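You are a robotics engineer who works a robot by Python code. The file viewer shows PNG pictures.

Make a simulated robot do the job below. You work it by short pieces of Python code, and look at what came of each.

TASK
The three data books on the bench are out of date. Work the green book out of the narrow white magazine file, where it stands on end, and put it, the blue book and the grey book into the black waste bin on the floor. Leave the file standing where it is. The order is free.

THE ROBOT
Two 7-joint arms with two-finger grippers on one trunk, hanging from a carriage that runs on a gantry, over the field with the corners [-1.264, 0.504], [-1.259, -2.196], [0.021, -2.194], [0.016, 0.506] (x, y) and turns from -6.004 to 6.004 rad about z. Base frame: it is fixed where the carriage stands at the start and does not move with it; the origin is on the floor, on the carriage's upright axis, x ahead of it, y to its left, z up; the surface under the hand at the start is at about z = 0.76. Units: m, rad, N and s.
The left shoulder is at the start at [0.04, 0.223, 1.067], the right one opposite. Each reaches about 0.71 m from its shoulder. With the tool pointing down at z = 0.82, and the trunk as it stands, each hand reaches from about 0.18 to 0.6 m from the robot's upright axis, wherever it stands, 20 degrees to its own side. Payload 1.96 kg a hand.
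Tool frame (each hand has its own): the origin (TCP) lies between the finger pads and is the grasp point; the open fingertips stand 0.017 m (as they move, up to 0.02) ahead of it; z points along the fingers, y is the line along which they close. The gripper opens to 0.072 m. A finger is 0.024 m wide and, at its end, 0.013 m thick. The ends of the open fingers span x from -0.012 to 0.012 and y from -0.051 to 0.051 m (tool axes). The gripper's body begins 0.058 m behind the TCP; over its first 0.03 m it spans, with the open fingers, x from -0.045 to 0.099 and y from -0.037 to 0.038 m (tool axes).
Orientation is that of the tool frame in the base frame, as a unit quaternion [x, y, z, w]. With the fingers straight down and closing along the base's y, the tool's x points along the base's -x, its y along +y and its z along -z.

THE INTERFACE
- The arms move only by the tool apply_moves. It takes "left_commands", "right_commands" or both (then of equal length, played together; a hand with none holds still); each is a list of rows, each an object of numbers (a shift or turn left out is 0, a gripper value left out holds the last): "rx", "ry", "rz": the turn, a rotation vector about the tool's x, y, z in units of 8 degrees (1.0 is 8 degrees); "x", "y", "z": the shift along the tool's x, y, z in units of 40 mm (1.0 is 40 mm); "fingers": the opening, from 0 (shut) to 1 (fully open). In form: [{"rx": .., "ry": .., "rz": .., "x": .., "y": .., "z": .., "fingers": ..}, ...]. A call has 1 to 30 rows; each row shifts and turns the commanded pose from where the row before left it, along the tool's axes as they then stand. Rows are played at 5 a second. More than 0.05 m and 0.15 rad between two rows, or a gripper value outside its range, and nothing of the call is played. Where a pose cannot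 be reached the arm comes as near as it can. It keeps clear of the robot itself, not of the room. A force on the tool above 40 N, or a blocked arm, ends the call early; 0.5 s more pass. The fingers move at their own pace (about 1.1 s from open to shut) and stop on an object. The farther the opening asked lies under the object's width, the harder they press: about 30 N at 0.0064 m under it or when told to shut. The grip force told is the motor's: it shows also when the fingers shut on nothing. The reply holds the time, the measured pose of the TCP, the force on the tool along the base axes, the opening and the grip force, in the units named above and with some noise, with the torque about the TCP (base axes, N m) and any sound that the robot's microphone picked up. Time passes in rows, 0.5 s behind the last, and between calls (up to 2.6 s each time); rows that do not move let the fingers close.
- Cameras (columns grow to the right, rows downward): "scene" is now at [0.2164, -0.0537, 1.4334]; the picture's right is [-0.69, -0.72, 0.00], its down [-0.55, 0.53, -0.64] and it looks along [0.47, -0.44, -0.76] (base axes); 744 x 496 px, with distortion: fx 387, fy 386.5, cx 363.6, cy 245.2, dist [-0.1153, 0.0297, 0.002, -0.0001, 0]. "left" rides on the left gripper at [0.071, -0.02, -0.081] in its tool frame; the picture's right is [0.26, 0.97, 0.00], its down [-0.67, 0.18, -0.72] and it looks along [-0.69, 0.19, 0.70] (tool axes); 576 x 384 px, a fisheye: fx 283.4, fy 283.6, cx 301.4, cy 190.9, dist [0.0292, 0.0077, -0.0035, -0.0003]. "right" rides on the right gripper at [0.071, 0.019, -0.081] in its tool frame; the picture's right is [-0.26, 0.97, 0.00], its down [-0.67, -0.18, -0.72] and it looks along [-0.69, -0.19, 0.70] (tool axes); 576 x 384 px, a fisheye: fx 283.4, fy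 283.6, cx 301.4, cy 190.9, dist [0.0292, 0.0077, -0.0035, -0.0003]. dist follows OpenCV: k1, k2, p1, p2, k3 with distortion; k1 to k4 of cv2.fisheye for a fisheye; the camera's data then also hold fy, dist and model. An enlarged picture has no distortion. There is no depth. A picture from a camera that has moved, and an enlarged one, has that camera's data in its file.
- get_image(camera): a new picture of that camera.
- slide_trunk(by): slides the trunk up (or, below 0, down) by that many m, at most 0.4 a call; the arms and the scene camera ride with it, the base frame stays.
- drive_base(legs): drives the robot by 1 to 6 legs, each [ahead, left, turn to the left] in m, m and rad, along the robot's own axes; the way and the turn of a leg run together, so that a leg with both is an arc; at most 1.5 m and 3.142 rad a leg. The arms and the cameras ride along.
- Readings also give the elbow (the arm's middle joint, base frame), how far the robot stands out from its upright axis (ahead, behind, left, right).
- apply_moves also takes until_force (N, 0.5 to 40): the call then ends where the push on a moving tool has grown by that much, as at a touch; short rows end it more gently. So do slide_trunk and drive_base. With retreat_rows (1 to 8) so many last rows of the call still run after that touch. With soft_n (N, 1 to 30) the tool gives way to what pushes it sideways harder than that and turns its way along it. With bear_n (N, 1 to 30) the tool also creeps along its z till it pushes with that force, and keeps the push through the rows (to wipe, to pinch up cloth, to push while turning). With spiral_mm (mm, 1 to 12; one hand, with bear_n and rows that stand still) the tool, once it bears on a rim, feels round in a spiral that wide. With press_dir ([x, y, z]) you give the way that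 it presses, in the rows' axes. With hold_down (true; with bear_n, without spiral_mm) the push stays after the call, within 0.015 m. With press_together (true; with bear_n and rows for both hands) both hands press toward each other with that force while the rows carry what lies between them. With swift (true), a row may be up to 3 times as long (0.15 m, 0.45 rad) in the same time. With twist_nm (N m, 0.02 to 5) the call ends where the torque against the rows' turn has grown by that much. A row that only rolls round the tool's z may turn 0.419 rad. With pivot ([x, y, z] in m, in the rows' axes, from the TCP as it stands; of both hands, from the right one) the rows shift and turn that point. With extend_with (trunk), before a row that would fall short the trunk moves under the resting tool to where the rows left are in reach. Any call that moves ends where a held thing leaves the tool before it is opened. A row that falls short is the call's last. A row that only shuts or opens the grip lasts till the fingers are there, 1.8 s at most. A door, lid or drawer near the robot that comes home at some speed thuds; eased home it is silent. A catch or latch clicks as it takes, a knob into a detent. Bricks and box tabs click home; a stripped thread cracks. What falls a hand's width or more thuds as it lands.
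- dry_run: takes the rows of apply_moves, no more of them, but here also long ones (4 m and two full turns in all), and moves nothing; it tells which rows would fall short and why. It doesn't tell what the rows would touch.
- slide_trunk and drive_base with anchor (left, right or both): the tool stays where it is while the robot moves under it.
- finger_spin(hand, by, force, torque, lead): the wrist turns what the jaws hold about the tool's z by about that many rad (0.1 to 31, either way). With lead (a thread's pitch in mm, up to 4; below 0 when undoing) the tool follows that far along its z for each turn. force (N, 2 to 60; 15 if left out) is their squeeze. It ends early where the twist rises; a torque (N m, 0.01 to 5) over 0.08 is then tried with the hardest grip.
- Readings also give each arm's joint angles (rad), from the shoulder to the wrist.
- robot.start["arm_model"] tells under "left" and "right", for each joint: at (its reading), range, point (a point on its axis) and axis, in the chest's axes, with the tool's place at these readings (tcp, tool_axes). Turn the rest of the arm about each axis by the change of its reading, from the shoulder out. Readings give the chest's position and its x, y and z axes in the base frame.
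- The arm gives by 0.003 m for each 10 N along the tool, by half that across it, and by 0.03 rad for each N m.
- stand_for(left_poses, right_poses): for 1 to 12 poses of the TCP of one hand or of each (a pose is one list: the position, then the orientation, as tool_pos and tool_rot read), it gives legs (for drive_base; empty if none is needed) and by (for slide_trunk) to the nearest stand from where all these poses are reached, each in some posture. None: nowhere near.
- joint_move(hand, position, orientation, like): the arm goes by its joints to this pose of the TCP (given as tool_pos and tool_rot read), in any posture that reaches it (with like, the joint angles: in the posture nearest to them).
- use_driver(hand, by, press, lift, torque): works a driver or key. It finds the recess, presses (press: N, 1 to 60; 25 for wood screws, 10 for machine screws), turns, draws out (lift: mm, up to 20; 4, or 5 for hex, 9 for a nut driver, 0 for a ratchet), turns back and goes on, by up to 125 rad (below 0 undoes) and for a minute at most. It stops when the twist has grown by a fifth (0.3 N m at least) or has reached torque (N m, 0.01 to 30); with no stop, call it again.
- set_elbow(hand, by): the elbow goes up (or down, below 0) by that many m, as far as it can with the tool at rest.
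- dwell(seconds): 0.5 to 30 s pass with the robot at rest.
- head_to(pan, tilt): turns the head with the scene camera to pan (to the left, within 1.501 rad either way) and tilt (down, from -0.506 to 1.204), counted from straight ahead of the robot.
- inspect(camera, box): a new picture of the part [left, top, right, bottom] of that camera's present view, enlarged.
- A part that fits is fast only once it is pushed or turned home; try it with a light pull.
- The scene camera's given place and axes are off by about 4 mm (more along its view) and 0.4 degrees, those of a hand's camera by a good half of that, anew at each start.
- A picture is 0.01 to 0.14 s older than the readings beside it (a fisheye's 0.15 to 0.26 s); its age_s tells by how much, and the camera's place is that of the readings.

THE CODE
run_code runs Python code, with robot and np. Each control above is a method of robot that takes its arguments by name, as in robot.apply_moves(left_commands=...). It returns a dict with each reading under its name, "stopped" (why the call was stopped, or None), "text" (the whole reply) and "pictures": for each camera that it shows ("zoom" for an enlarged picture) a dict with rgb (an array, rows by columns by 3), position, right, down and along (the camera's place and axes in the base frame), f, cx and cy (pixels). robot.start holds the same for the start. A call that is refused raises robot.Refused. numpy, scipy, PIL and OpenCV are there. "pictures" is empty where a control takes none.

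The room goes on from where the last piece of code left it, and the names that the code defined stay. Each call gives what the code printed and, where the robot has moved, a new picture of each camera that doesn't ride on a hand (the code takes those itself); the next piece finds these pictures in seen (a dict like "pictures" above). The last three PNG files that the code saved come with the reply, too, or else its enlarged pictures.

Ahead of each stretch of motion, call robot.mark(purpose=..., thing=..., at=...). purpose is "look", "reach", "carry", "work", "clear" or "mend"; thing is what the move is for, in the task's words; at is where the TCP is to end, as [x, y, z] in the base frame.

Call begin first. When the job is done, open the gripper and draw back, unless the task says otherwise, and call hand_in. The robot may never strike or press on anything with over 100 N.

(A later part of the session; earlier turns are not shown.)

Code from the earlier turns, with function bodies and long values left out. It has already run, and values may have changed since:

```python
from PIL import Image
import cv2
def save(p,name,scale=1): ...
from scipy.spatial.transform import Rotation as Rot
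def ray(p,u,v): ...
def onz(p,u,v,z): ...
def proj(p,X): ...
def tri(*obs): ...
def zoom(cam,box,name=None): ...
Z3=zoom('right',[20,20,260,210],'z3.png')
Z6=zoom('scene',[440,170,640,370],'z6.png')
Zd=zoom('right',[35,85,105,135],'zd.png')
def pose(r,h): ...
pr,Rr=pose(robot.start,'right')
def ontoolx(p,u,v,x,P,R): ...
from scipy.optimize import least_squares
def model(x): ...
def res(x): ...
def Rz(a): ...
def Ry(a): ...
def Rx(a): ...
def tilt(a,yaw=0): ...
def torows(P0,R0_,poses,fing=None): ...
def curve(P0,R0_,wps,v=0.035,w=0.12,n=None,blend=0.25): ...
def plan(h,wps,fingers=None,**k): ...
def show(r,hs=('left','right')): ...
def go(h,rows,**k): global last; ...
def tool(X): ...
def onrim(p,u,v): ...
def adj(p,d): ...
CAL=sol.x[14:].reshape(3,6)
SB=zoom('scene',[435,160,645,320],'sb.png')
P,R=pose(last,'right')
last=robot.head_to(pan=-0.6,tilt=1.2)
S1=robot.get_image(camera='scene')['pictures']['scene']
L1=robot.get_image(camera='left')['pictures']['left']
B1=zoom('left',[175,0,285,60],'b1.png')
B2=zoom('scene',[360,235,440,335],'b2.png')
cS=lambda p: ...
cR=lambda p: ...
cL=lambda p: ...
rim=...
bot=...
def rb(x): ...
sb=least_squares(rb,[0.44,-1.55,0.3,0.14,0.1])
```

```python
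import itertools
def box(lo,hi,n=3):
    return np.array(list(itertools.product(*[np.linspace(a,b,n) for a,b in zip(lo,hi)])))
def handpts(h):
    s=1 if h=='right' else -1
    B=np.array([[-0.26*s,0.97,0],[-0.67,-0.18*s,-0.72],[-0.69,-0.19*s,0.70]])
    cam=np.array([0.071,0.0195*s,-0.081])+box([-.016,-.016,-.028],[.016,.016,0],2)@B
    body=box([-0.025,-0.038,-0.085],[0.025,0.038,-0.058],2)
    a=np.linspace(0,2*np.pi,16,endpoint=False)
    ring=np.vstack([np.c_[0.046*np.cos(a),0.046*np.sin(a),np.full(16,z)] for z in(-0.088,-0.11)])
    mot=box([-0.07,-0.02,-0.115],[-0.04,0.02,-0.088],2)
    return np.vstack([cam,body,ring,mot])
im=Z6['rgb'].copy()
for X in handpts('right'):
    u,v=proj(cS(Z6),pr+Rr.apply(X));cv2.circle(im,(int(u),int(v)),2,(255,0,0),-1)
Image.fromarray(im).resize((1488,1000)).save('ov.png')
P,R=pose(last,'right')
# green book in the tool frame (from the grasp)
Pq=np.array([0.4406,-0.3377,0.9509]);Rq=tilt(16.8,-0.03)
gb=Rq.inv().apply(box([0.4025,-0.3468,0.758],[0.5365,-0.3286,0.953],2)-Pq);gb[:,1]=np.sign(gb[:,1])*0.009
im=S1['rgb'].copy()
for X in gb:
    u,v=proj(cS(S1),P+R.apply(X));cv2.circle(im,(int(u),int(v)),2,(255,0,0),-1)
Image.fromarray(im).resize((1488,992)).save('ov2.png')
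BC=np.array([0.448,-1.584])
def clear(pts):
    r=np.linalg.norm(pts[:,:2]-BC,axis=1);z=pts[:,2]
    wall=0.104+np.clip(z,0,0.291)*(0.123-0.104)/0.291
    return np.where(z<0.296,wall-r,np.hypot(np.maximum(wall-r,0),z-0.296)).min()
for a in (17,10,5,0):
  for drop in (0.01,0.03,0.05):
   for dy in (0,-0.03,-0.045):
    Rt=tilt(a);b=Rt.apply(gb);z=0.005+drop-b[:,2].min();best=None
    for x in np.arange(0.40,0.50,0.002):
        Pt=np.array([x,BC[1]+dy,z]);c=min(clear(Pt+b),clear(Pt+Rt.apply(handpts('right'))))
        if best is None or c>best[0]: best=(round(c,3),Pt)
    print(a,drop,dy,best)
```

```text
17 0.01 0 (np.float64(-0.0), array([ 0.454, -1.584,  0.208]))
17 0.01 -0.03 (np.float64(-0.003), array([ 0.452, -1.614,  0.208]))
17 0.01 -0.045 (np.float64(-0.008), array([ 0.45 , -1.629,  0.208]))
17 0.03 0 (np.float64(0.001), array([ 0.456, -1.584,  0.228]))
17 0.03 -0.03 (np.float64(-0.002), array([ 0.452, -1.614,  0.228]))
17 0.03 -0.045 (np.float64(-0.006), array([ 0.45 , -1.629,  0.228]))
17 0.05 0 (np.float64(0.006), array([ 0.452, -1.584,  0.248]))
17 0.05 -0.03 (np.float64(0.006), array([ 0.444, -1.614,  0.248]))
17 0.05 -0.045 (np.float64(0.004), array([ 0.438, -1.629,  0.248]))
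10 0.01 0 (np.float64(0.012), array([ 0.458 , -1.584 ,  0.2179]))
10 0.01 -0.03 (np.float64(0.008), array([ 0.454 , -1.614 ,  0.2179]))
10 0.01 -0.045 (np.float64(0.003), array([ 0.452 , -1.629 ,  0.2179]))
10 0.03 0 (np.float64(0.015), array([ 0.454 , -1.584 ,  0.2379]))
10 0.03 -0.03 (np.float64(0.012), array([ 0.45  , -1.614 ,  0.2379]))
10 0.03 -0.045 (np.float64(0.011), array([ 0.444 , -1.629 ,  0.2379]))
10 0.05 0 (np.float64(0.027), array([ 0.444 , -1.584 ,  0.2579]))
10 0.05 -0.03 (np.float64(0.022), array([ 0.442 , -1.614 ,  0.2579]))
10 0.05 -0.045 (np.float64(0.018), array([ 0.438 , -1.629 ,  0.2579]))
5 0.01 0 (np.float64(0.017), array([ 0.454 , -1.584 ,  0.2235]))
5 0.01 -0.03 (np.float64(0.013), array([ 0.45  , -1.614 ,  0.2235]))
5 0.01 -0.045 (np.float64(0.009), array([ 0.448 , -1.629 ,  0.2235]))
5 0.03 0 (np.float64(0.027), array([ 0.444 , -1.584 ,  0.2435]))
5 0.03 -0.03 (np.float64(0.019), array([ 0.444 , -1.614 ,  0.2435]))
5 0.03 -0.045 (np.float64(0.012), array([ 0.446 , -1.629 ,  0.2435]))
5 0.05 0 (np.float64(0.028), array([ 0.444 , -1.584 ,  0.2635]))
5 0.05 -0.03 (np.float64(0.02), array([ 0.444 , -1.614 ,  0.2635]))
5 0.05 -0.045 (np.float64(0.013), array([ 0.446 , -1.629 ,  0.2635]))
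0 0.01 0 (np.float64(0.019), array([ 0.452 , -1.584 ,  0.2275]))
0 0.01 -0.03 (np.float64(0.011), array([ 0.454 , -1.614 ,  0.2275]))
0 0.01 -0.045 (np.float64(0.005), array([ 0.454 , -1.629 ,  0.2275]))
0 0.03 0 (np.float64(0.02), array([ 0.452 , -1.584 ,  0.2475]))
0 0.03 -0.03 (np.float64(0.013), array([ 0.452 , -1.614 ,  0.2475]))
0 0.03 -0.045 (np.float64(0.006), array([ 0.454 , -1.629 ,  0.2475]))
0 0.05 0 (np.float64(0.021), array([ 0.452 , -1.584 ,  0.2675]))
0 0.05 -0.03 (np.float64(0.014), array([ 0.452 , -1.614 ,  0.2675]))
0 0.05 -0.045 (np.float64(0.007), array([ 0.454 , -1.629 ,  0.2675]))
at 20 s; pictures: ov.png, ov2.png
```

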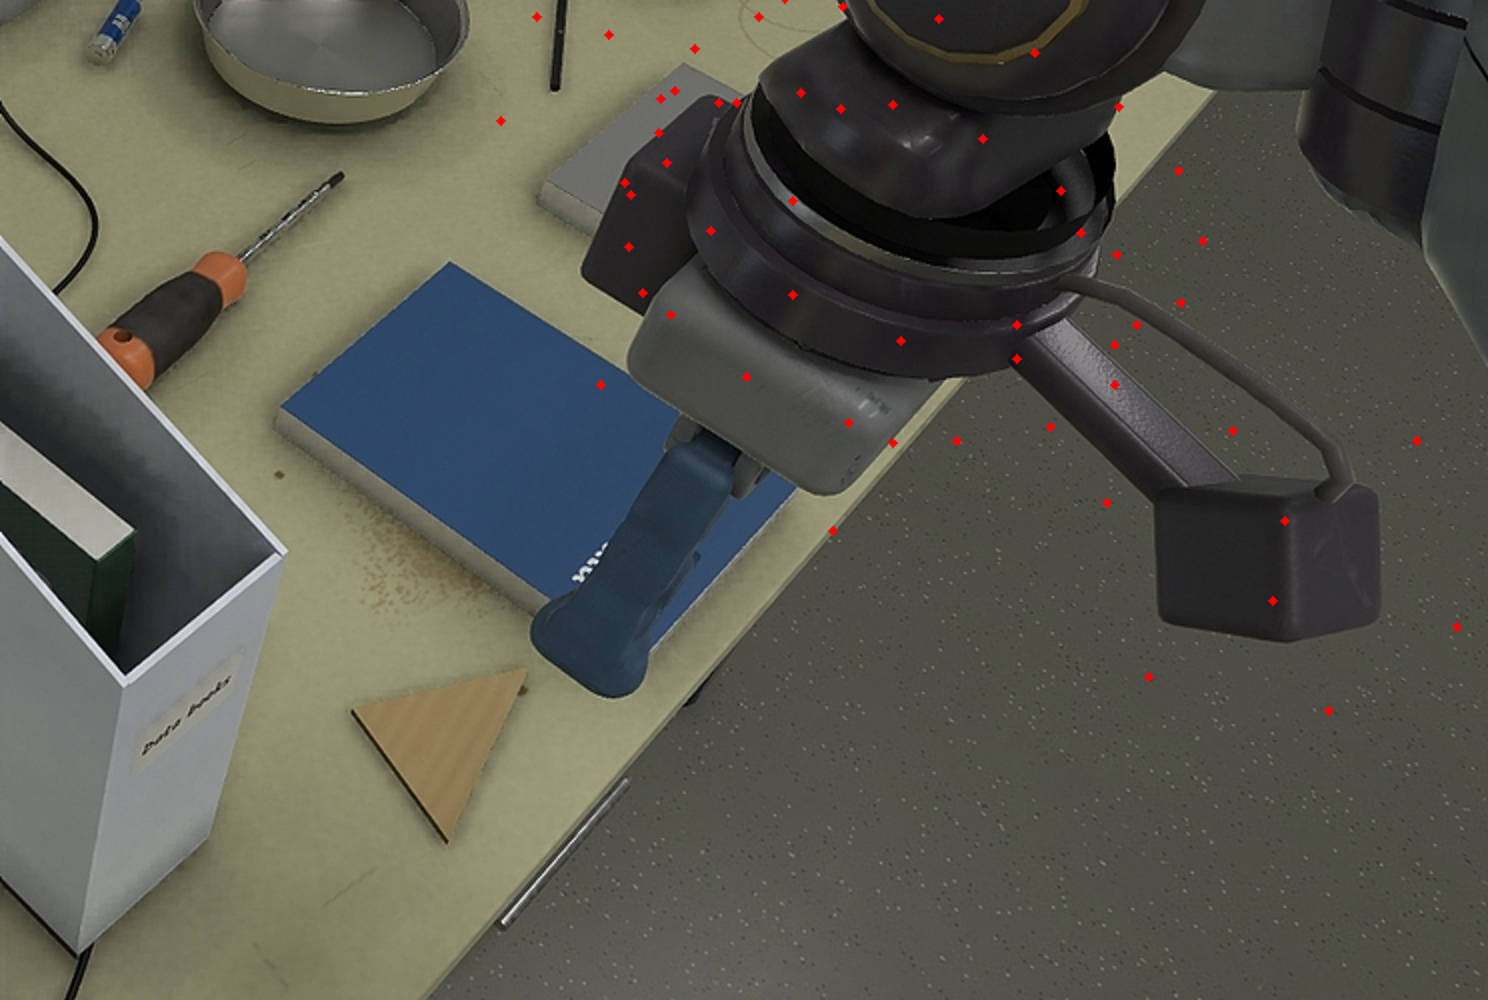

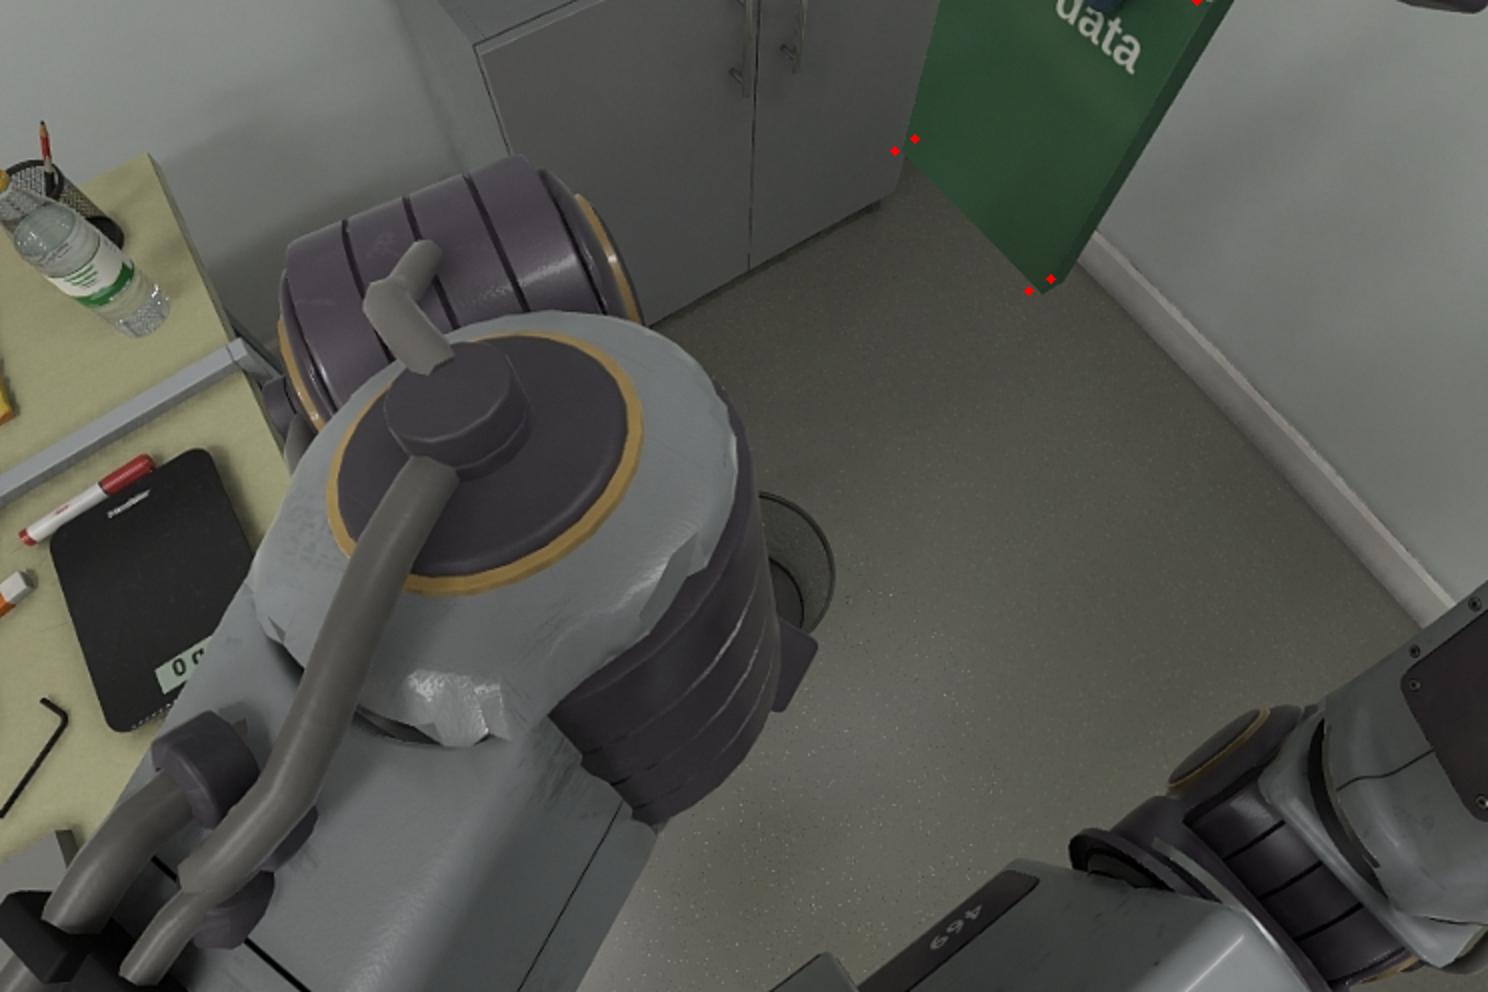

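```python
def handpts(h):
    s=1 if h=='right' else -1
    B=np.array([[-0.26*s,0.97,0],[-0.67,-0.18*s,-0.72],[-0.69,-0.19*s,0.70]])
    cam=np.array([0.071,0.0195*s,-0.081])+box([-.012,-.012,-.025],[.012,.012,0],2)@B
    body=box([-0.025,-0.038,-0.085],[0.025,0.038,-0.058],2)
    a=np.linspace(0,2*np.pi,16,endpoint=False)
    ring=np.vstack([np.c_[0.042*np.cos(a),0.042*np.sin(a),np.full(16,z)] for z in(-0.08,-0.11)])
    mot=box([-0.05,-0.02,-0.10],[-0.03,0.02,-0.06],2)
    return np.vstack([cam,body,ring,mot])
Rt=Rx(np.radians(7))*tilt(7)
print(Rt.apply([0,0,1]))
for dy in (-0.04,-0.05,-0.06):
    b=Rt.apply(gb);z=0.012-b[:,2].min()
    print(dy,[(round(x,3),round(z,3),round(clear(np.array([x,BC[1]+dy,z])+b),3),round(clear(np.array([x,BC[1]+dy,z])+Rt.apply(handpts('right'))),3)) for x in (0.44,0.446,0.452)])
Pt=np.array([0.448,BC[1]-0.05,z])
P,R=pose(last,'right');up=np.array([0,0,0.385])
rows=torows(P,R,[(np.array([0.44,-1.63,0.56])+up,tilt(9)),(Pt+[0,0,0.15]+up,Rt),(Pt+up,Rt),(Pt+up-[0,0,0.02],Rt)])
print(robot.dry_run(right_commands=rows)['text']);print(last['trunk travel left (down, up)'])
```

```text
[ 0.1219  0.121  -0.9851]
-0.04 [(0.44, np.float64(0.218), np.float64(0.018), np.float64(0.0)), (0.446, np.float64(0.218), np.float64(0.013), np.float64(0.006)), (0.452, np.float64(0.218), np.float64(0.007), np.float64(0.012))]
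-0.05 [(0.44, np.float64(0.218), np.float64(0.013), np.float64(0.0)), (0.446, np.float64(0.218), np.float64(0.008), np.float64(0.003)), (0.452, np.float64(0.218), np.float64(0.003), np.float64(0.008))]
-0.06 [(0.44, np.float64(0.218), np.float64(0.007), np.float64(0.0)), (0.446, np.float64(0.218), np.float64(0.002), np.float64(0.0)), (0.452, np.float64(0.218), np.float64(-0.002), np.float64(0.004))]
every row is in reach
[-0.39, 0.45]
at 20 s; pictures: scene
```

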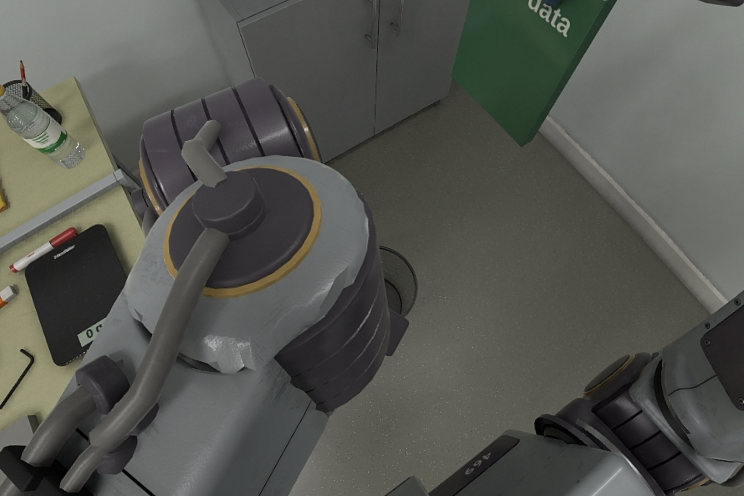

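```python
robot.mark(purpose='carry',thing='green book',at=[0.446,-1.63,0.23])
last=robot.slide_trunk(by=-0.38);show(last,('right',))
if last['stopped'] is None:
    go('right',plan('right',[(np.array([0.445,-1.628,0.54]),Rx(np.radians(6))*tilt(4))],v=0.03))
S2=robot.get_image(camera='scene')['pictures']['scene'];save(S2,'s2.png',2)
L2=robot.get_image(camera='left')['pictures']['left'];save(L2,'l2.png',2)
R4=robot.get_image(camera='right')['pictures']['right'];save(R4,'r4.png',2)
```

```text
t 25.7 stopped: None | base [0.0018, -1.3636, 0.004] chest [0.0013, -1.3628, 0.6889]
right [0.3707, -1.7131, 0.8392] z_ax [ 0.293 -0.006 -0.956] y_ax [0.024 1.    0.002] F [0.0, -0.2, -3.2] M [0.0, 0.09, 0.04] w 0.018 g 30.1 q [2.957, 0.138, -0.642, 1.143, -1.33, -1.388, 0.721] elb [0.1105, -1.6396, 0.9368]
t 28.7 stopped: None | base [0.0018, -1.3636, 0.004] chest [0.0005, -1.3648, 0.6873]
right [0.4459, -1.6261, 0.5398] z_ax [ 0.068  0.104 -0.992] y_ax [-0.004  0.995  0.104] F [0.0, 0.9, -3.0] M [-0.04, -0.04, 0.03] w 0.018 g 29.9 q [2.314, -0.223, -0.681, 1.587, -0.97, -0.614, 0.347] elb [0.2477, -1.5428, 0.8458]
["right joints allow a turn about the tool's z of: [3.665, -3.491]"]
at 29 s; pictures: scene, s2.png, l2.png, r4.png
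```

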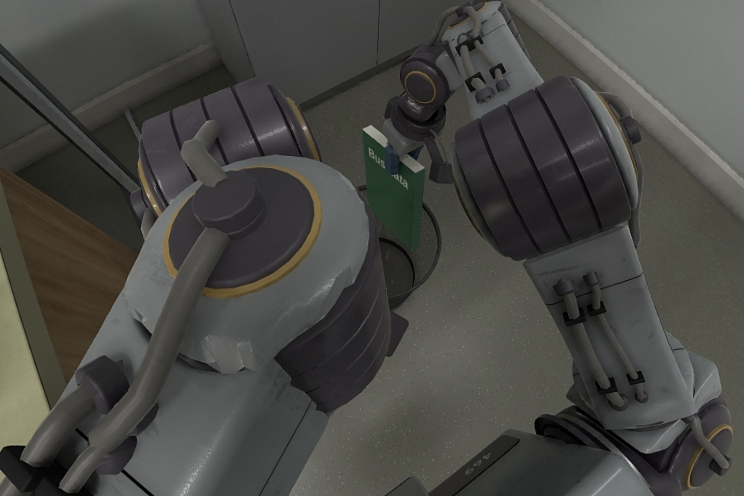

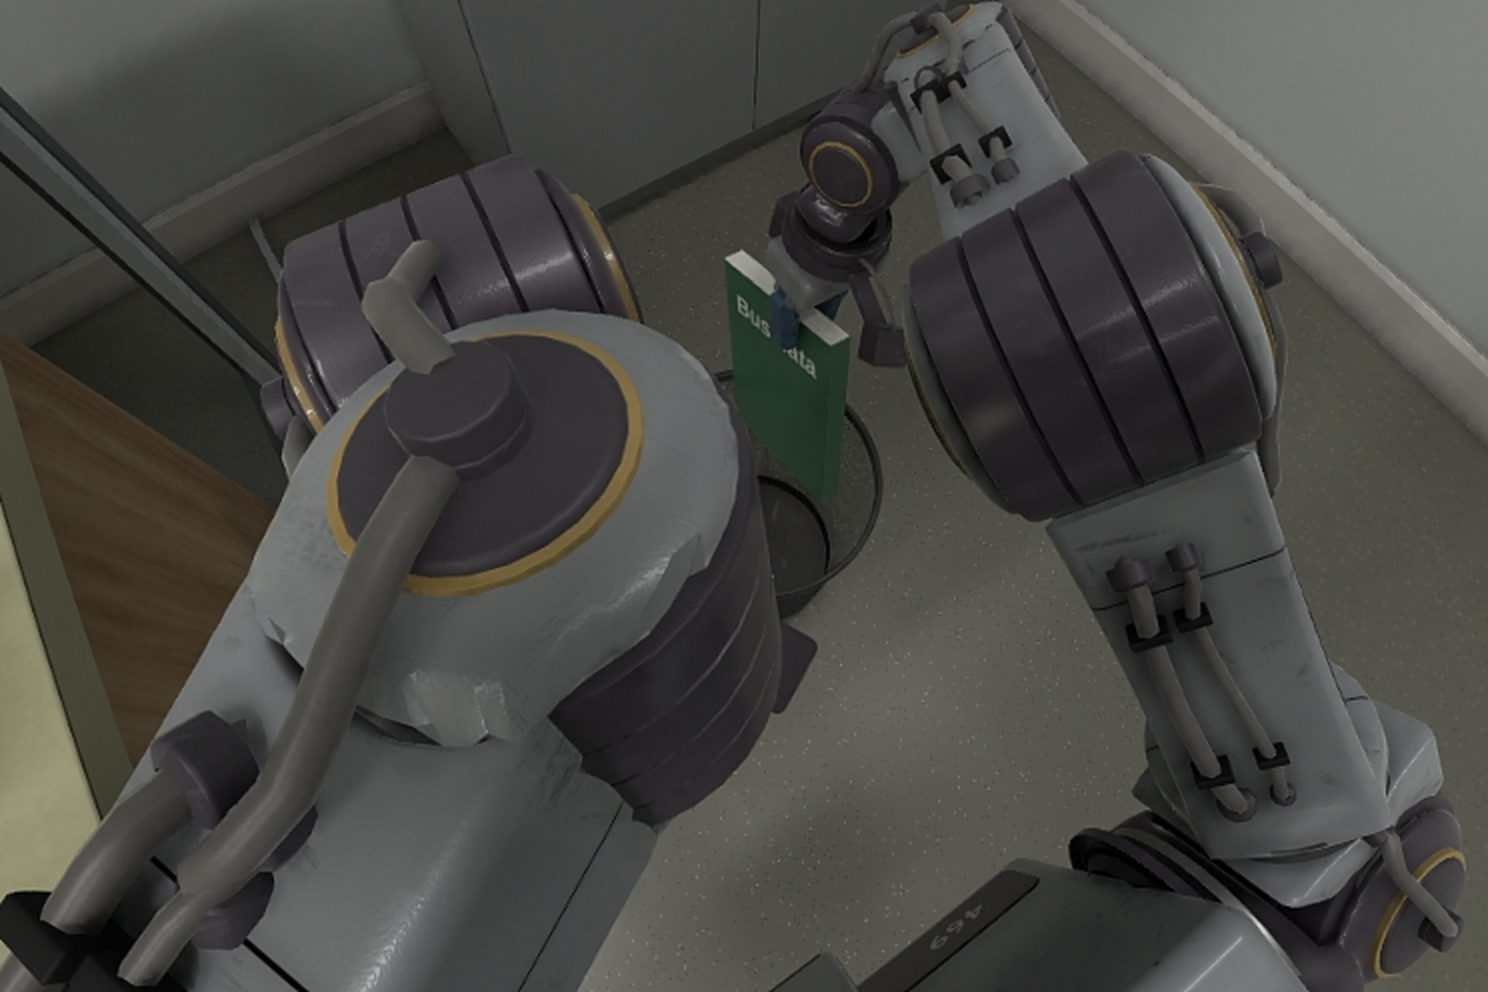

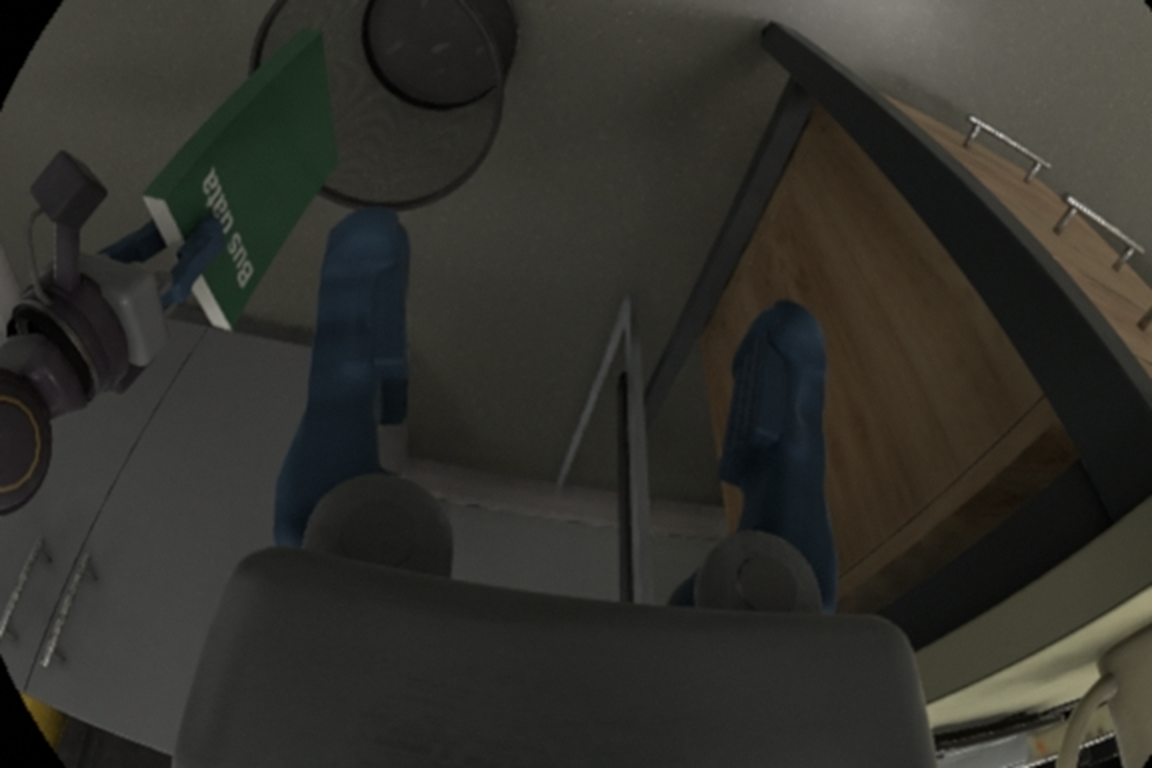

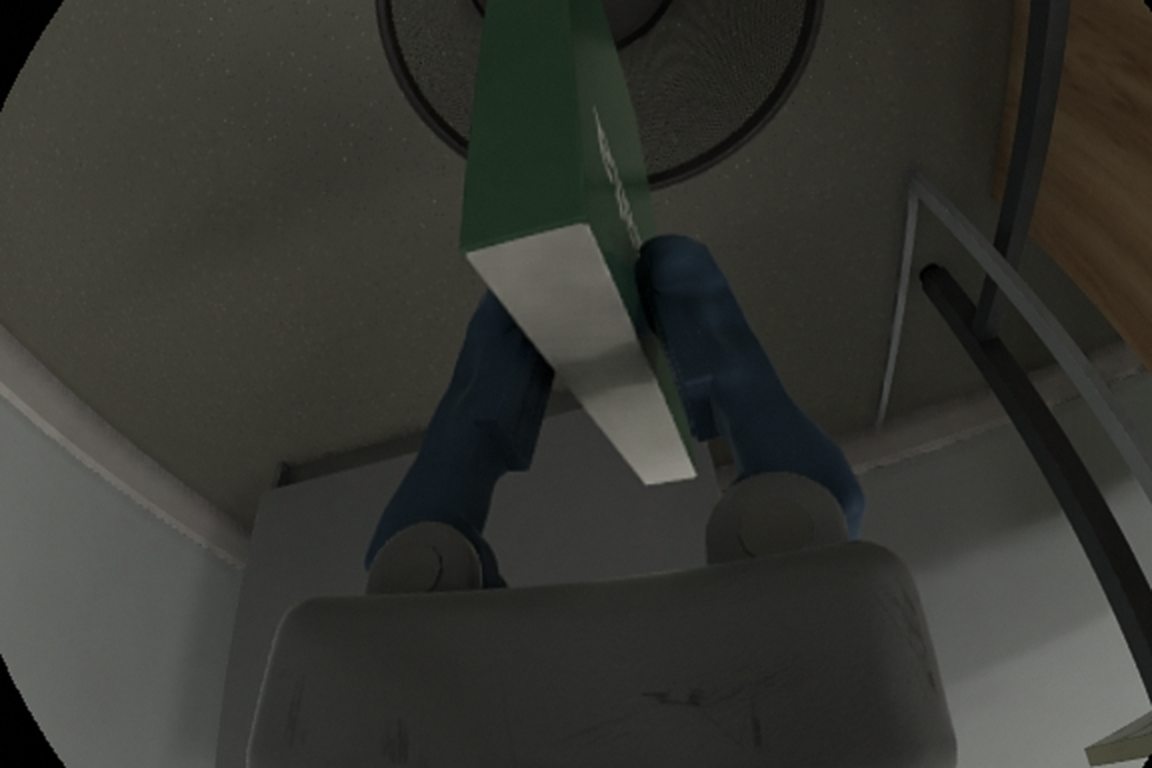

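```python
rim2=[(cL(L2),u/2,v/2) for u,v in [(275,12),(255,60),(330,194),(390,207),(460,182),(500,100),(490,40)]]+[(cS(S2),u/2,v/2) for u,v in [(722,374),(858,420),(879,485),(850,555),(785,598)]]+[(cR(R4),u/2,v/2) for u,v in [(384,10),(412,90),(462,147),(660,181),(750,130),(814,10)]]
rim_all=rim;rim=rim+rim2*2
sb=least_squares(rb,[0.44,-1.55,0.3,0.14,0.1]);print(sb.x,sb.fun.round(3))
P,R=pose(last,'right')
for a,b in [((322,33),(822,503)),((339,163),(738,410)),((163,198),(829,344)),((231,323),(725,260))]:
    X,e=tri((cL(L2),a[0]/2,a[1]/2),(cS(S2),b[0]/2,b[1]/2));print(X,e,tool(X))
print(gb)
```

```text
[ 0.4467 -1.589   0.2777  0.1274  0.1023] [ 0.001 -0.002  0.001  0.004  0.003  0.004  0.004  0.002  0.002  0.001
 -0.001 -0.003 -0.001 -0.002  0.007  0.001 -0.005 -0.011 -0.001 -0.
 -0.002 -0.001  0.     0.     0.002  0.002  0.004  0.003  0.     0.005
  0.003  0.    -0.001 -0.006 -0.006 -0.004 -0.001 -0.    -0.002 -0.001
  0.     0.     0.002  0.002  0.004  0.003  0.     0.005  0.003  0.
 -0.001 -0.006 -0.006 -0.004 -0.007 -0.004 -0.002  0.003  0.006  0.009
  0.001 -0.001 -0.003 -0.003]
[ 0.3609 -1.5987  0.3789] [0.0012, 0.0012] [0.0958 0.0108 0.1567]
[ 0.5146 -1.6123  0.2978] [0.0013, 0.0013] [-0.0521 -0.0116  0.2462]
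[ 0.4099 -1.6204  0.5588] [0.0007, 0.0007] [ 0.0346  0.0078 -0.0207]
[ 0.5396 -1.6183  0.518 ] [0.0007, 0.0007] [-0.092   0.0052  0.0288]
[[ 0.092  -0.009   0.1737]
 [ 0.0356 -0.009  -0.0129]
 [ 0.0925  0.009   0.1736]
 [ 0.0361  0.009  -0.0131]
 [-0.0363 -0.009   0.2125]
 [-0.0926 -0.009   0.0258]
 [-0.0358  0.009   0.2123]
 [-0.0921  0.009   0.0256]]
at 29 s; pictures: none, as the robot has not moved
```

```python
BC=np.array([0.447,-1.588]);BH=0.28
def clear(pts):
    r=np.linalg.norm(pts[:,:2]-BC,axis=1);z=pts[:,2]
    wall=0.102+np.clip(z,0,BH)*(0.123-0.102)/BH
    return np.where(z<BH+.005,wall-r,np.hypot(np.maximum(wall-r,0),z-BH-.005)).min()
c0=np.array([0,0,0.012]);gb2=Ry(np.radians(4.5)).apply(gb-c0)+c0;print(gb2[[2,3,6,7]])
HP=handpts('right')
for drop in (0.005,0.02,0.035):
    best=None
    for a in range(0,18,2):
      for yaw in (-0.3,-0.2,-0.1,0,0.1):
        Rt=Rz(yaw)*Rx(np.radians(7))*tilt(a);b=Rt.apply(gb2);z=0.005+drop-b[:,2].min()
        for x in np.arange(-0.04,0.03,0.002):
            Pt=np.r_[BC,z]+Rz(yaw).apply([x,-0.042,0]);c=min(clear(Pt+b),clear(Pt+Rt.apply(HP)))-abs(yaw)*1e-3
            if best is None or c>best[0]: best=(c,a,yaw,Pt)
    print(drop,best)
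```

```text
[[ 0.1049  0.009   0.1658]
 [ 0.034   0.009  -0.0159]
 [-0.0199  0.009   0.2145]
 [-0.0908  0.009   0.0328]]
0.005 (np.float64(0.01216554745755298), 6, 0, array([ 0.445 , -1.63  ,  0.2209]))
0.02 (np.float64(0.01602243449322943), 10, 0, array([ 0.441 , -1.63  ,  0.2324]))
0.035 (np.float64(0.01889844664590412), 10, 0, array([ 0.439 , -1.63  ,  0.2474]))
at 29 s; pictures: none, as the robot has not moved
```

```python
Rt=Rx(np.radians(7))*tilt(8.5)
robot.mark(purpose='carry',thing='green book',at=[0.443,-1.63,0.222])
go('right',plan('right',[(np.array([0.441,-1.63,0.275]),Rt)],v=0.028))
if last['stopped'] is None:
    go('right',plan('right',[(np.array([0.444,-1.63,0.220]),Rt)],v=0.005),until_force=2.0)
L3=robot.get_image(camera='left')['pictures']['left'];save(L3,'l3.png',2)
R5=robot.get_image(camera='right')['pictures']['right'];save(R5,'r5.png',2)
```

```text
t 31.6 stopped: None | base [0.0018, -1.3636, 0.004] chest [0.0004, -1.3646, 0.6875]
right [0.4417, -1.6316, 0.2777] z_ax [ 0.146  0.119 -0.982] y_ax [0.001 0.993 0.12 ] F [0.5, 1.3, -3.1] M [-0.05, 0.01, 0.02] w 0.018 g 30.0 q [1.607, -0.099, -0.538, 1.302, -0.644, -0.094, 0.271] elb [0.3038, -1.5735, 0.6723]
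["right joints allow a turn about the tool's z of: [4.538, -4.363]"]
t 34.9 stopped: None | base [0.0018, -1.3636, 0.004] chest [0.0005, -1.3647, 0.6875]
right [0.4433, -1.6281, 0.2167] z_ax [ 0.148  0.125 -0.981] y_ax [0.003 0.992 0.126] F [0.6, -0.1, -2.8] M [-0.03, -0.01, 0.01] w 0.018 g 29.3 q [1.395, -0.026, -0.476, 1.028, -0.569, -0.127, 0.307] elb [0.2944, -1.5918, 0.6171]
["right joints allow a turn about the tool's z of: [4.887, -4.887]"]
at 35 s; pictures: scene, l3.png, r5.png
```

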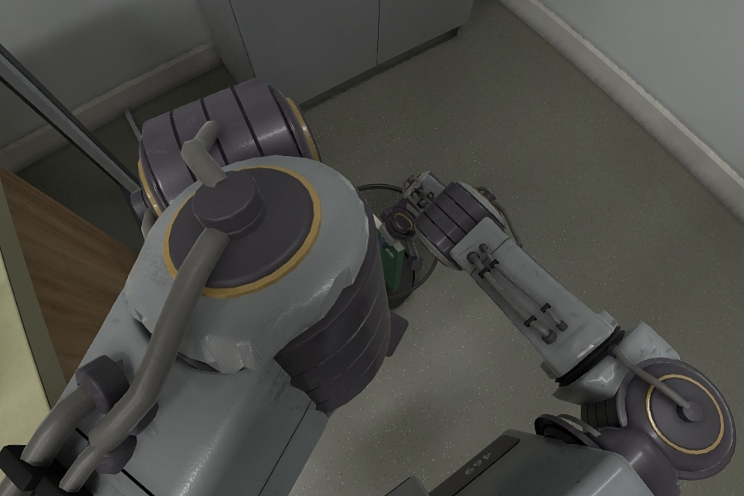

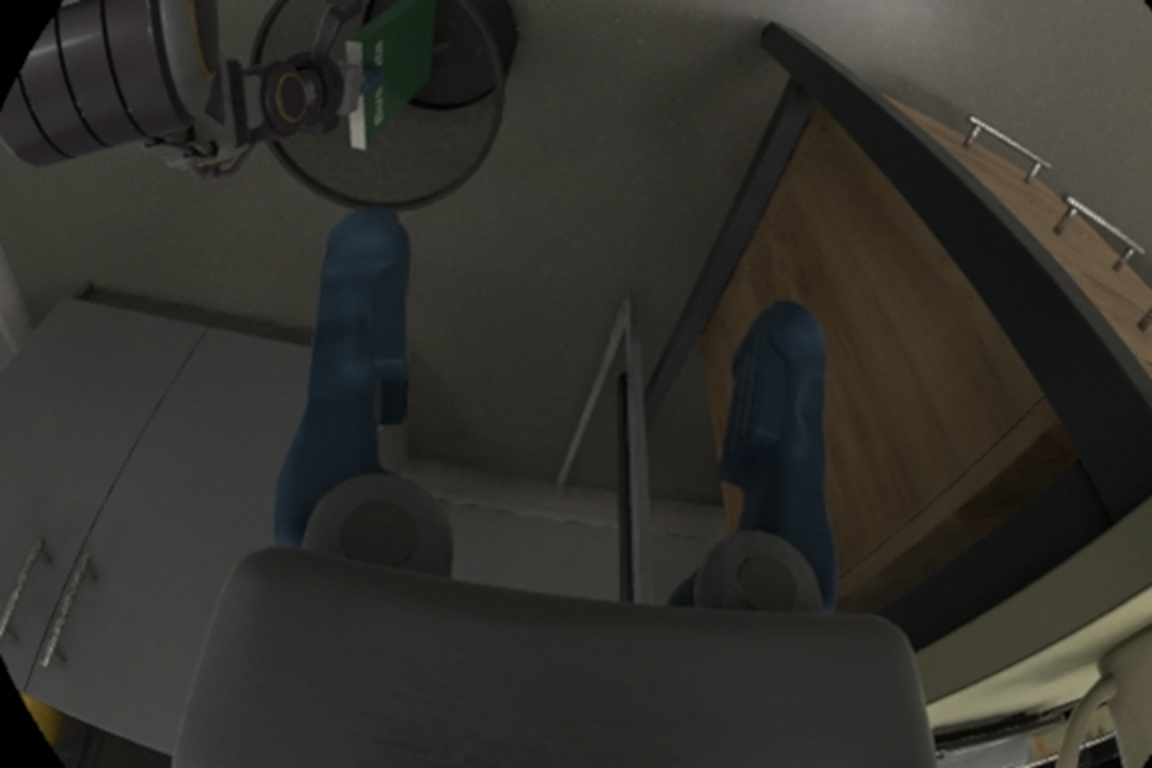

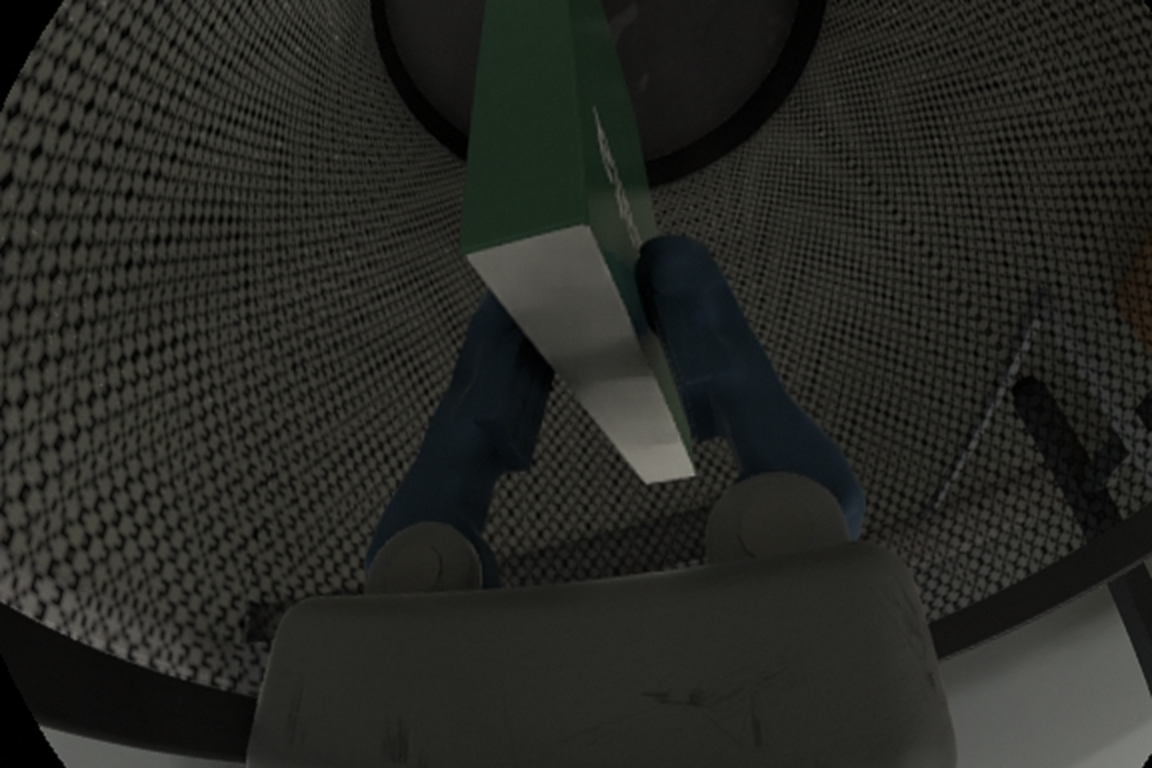

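```python
def PQ(p,R): return [float(a) for a in p]+[float(a) for a in R.as_quat()]
def horiz(side,pitch=0,yaw=0):
    # fingers along +x, pitched down by 'pitch' degrees; tool x along side*Y
    x=np.array([0,side,0.]);z=np.array([1.,0,0]);y=np.cross(z,x)
    return Rz(yaw)*Ry(np.radians(pitch))*Rot.from_matrix(np.c_[x,y,z])
YB,YG=-0.625,-0.844
def seq(y,side,a,pitch):
    return [PQ([0.495,y,0.83],tilt(a)),PQ([0.495,y,0.782],tilt(a)),PQ([0.41,y,0.782],tilt(a)),PQ([0.16,y,0.78],horiz(side,pitch)),PQ([0.23,y,0.767],horiz(side,pitch))]
for a in (0,15,25):
  for side in (1,-1):
    r=robot.stand_for(left_poses=seq(YB,side,a,5),right_poses=seq(YG,-side,a,5));print(a,side,r['text'])
r=robot.stand_for(left_poses=[PQ([0.45,-1.54,0.19],tilt(0))],right_poses=[PQ([0.45,-1.60,0.19],tilt(0))]);print(r['text'])
AM=robot.start['arm_model']
def fk(h,q):
    m=AM[h];pts=np.array(m['point']+[m['tcp']],float);ax=np.array(m['axis'],float);R=Rot.from_matrix(np.array(m['tool_axes']).T)
    for i in range(7):
        r=Rot.from_rotvec(ax[i]/np.linalg.norm(ax[i])*(q[i]-m['at'][i]));o=pts[i].copy()
        pts[i+1:]=o+r.apply(pts[i+1:]-o);ax[i:]=r.apply(ax[i:]);R=r*R
    return pts,R
pts,_=fk('right',last['right_joint angles']);print(pts+last['chest position'])
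print(fk('right',[0,0,0,0,0,0,0])[0],fk('right',[0,0,0,0,0,0,0])[1].as_matrix())
print(fk('right',[0,0,0,1.57,0,0,0])[0],fk('right',[0,0,0,1.57,0,0,0])[1].as_matrix())
```

```text
0 1 legs: [[0.0155, 0.6002, 0.0]]
by: 0.4
0 -1 legs: [[0.0155, 0.6002, 0.0]]
by: 0.4
15 1 legs: [[0.0155, 0.6002, 0.0]]
by: 0.4
15 -1 legs: [[0.0155, 0.6002, 0.0]]
by: 0.4
25 1 legs: [[0.0155, 0.6002, 0.0]]
by: 0.4
25 -1 legs: [[0.0155, 0.6002, 0.0]]
by: 0.4
legs: None
by: None
[[ 0.0405 -1.5226  0.6875]
 [ 0.0405 -1.5874  0.6875]
 [ 0.1174 -1.5853  0.6738]
 [ 0.2931 -1.5933  0.6176]
 [ 0.3971 -1.6635  0.4543]
 [ 0.4158 -1.6523  0.3884]
 [ 0.424  -1.6454  0.3344]
 [ 0.4418 -1.6307  0.2187]]
[[ 0.04   -0.1579  0.    ]
 [ 0.04   -0.2227  0.    ]
 [ 0.04   -0.2227 -0.0782]
 [ 0.0122 -0.2227 -0.2607]
 [ 0.0399 -0.2227 -0.4647]
 [ 0.0399 -0.2226 -0.5341]
 [ 0.0399 -0.2226 -0.5891]
 [ 0.0399 -0.2227 -0.7071]] [[-1.     -0.     -0.0001]
 [-0.      1.      0.0001]
 [ 0.0001  0.0001 -1.    ]]
[[ 0.04   -0.1579  0.    ]
 [ 0.04   -0.2227  0.    ]
 [ 0.04   -0.2227 -0.0782]
 [ 0.0122 -0.2227 -0.2607]
 [-0.1918 -0.2227 -0.2885]
 [-0.2612 -0.2227 -0.2886]
 [-0.3162 -0.2227 -0.2886]
 [-0.4342 -0.2227 -0.2887]] [[-0.0007  0.     -1.    ]
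 [ 0.      1.      0.    ]
 [ 1.     -0.     -0.0007]]
at 35 s; pictures: scene
```

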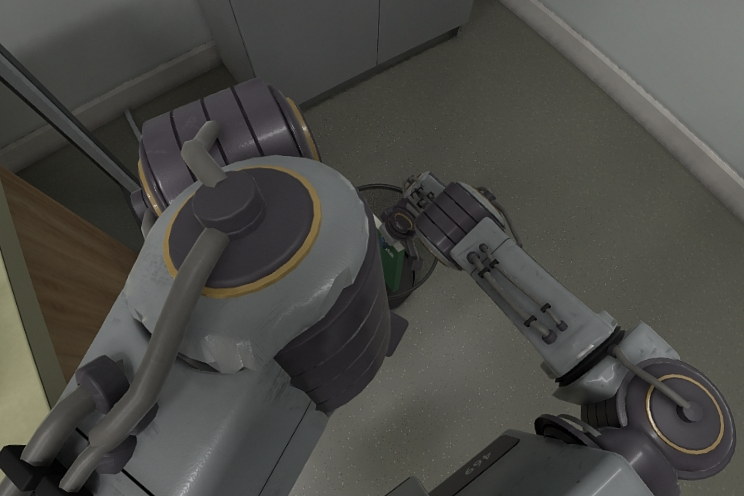

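```python
def dry(wl=None,wr=None,chest=None):
    off=np.zeros(3) if chest is None else np.array(last['chest position'])-np.array(chest)
    k={}
    for h,w in (('left',wl),('right',wr)):
        if w: 
            P,R=pose(last,h);k[h+'_commands']=torows(P,R,[(np.array(p)+off,r) for p,r in w])
    return robot.dry_run(**k)['text']
def seq2(y,side,a,pitch,back):
    return [([0.46,y,0.95],tilt(a)),([0.495,y,0.83],tilt(a)),([0.495,y,0.782],tilt(a)),([0.41,y,0.782],tilt(a)),([0.415,y,0.85],tilt(a)),([0.165+back,y,0.84],horiz(side,pitch+15)),([0.165+back,y,0.772],horiz(side,pitch)),([0.23+back,y,0.767],horiz(side,pitch))]
for bx,zc,back in ((-0.07,1.067,0),(-0.05,1.13,0),(-0.05,1.067,0.2)):
  for side in (1,-1):
    print(bx,zc,back,side,dry(seq2(YB,side,15,5,back),seq2(YG,-side,15,5,back),[bx,-0.735,zc]))
```

```text
-0.07 1.067 0 1 left hand would fall short: row 6, 7, 8 (row 6: the arm would meet the other arm; short by 0.135 m and 0.96 rad; another posture of the arm reaches the last pose; with extend_with the robot looks for a place from which the rows are in reach)
right hand would fall short: row 6, 7, 8 (row 6: the arm would meet the robot's body; short by 0.111 m and 0.803 rad; another posture of the arm reaches the last pose; with extend_with the robot looks for a place from which the rows are in reach)
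-0.07 1.067 0 -1 left hand would fall short: row 6, 7, 8 (row 6: joint 4, 5 at its end (1 is at the shoulder); short by 0.099 m and 0.698 rad; another posture of the arm reaches the last pose; with extend_with the robot looks for a place from which the rows are in reach)
right hand would fall short: row 6, 7, 8 (row 6: joint 4 at its end (1 is at the shoulder); short by 0.106 m and 0.75 rad; another posture of the arm reaches the last pose; with extend_with the robot looks for a place from which the rows are in reach)
-0.05 1.13 0 1 left hand would fall short: row 6, 7, 8 (row 6: the arm would meet the other arm; short by 0.154 m and 1.1 rad; another posture of the arm reaches the last pose; with extend_with the robot looks for a place from which the rows are in reach)
right hand would fall short: row 6, 7, 8 (row 6: joint 2, 5 at its end (1 is at the shoulder); short by 0.111 m and 0.803 rad; another posture of the arm reaches the last pose; with extend_with the robot looks for a place from which the rows are in reach)
-0.05 1.13 0 -1 left hand would fall short: row 6, 7, 8 (row 6: joint 6 at its end (1 is at the shoulder); short by 0.04 m and 0.297 rad; another posture of the arm reaches the last pose; with extend_with the robot looks for a place from which the rows are in reach)
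right hand would fall short: row 6, 7, 8 (row 6: joint 6 at its end (1 is at the shoulder); short by 0.042 m and 0.297 rad; another posture of the arm reaches the last pose; with extend_with the robot looks for a place from which the rows are in reach)
-0.05 1.067 0.2 1 left hand would fall short: row 6, 7, 8 (row 6: the arm would meet the other arm; short by 0.021 m and 0.716 rad; another posture of the arm reaches the last pose; with extend_with the robot looks for a place from which the rows are in reach)
right hand would fall short: row 6, 7, 8 (row 6: joint 2, 5 at its end (1 is at the shoulder); short by 0.005 m and 0.105 rad; another posture of the arm reaches the last pose; with extend_with the robot looks for a place from which the rows are in reach)
-0.05 1.067 0.2 -1 every row is in reach
at 35 s; pictures: scene
```

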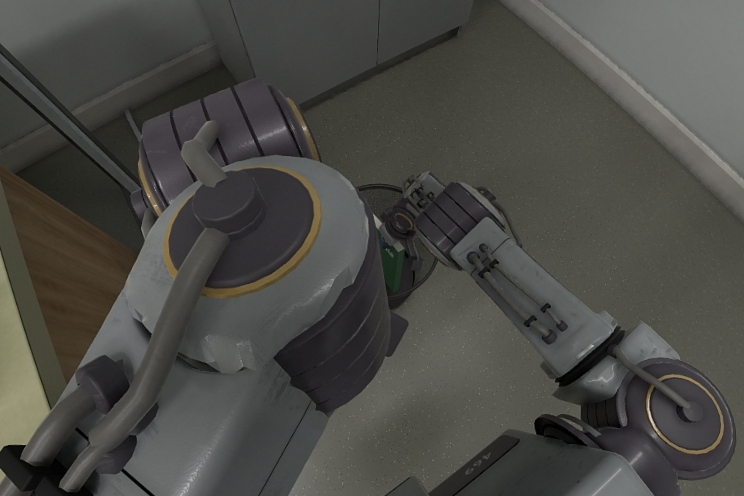

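```python
robot.mark(purpose='clear',thing='green book',at=[0.44,-1.61,0.60])
P,R=pose(last,'right')
rows=[dict(fingers=0.65)]+plan('right',[(P+[0.004,0,0.10],R),(np.array([0.44,-1.61,0.60]),tilt(5))],v=0.035)
go('right',rows)
R5=robot.get_image(camera='right')['pictures']['right'];save(R5,'r5.png',2)
B3=zoom('left',[120,0,270,110],'b3.png')
B4=zoom('scene',[340,175,460,320],'b4.png')
```

```text
t 39.0 stopped: None | base [0.0018, -1.3636, 0.004] chest [0.0017, -1.3642, 0.6894]
right [0.4394, -1.6122, 0.5993] z_ax [ 0.092  0.    -0.996] y_ax [-0.002  1.    -0.   ] F [-0.4, 0.1, -0.2] M [0.01, -0.06, -0.02] w 0.0472 g 0.1 q [2.576, -0.23, -0.459, 1.672, -0.672, -0.805, 0.267] elb [0.1993, -1.541, 0.8922]
["right joints allow a turn about the tool's z of: [3.665, -1.745]"]
at 39 s; pictures: scene, r5.png, b3.png, b4.png
```

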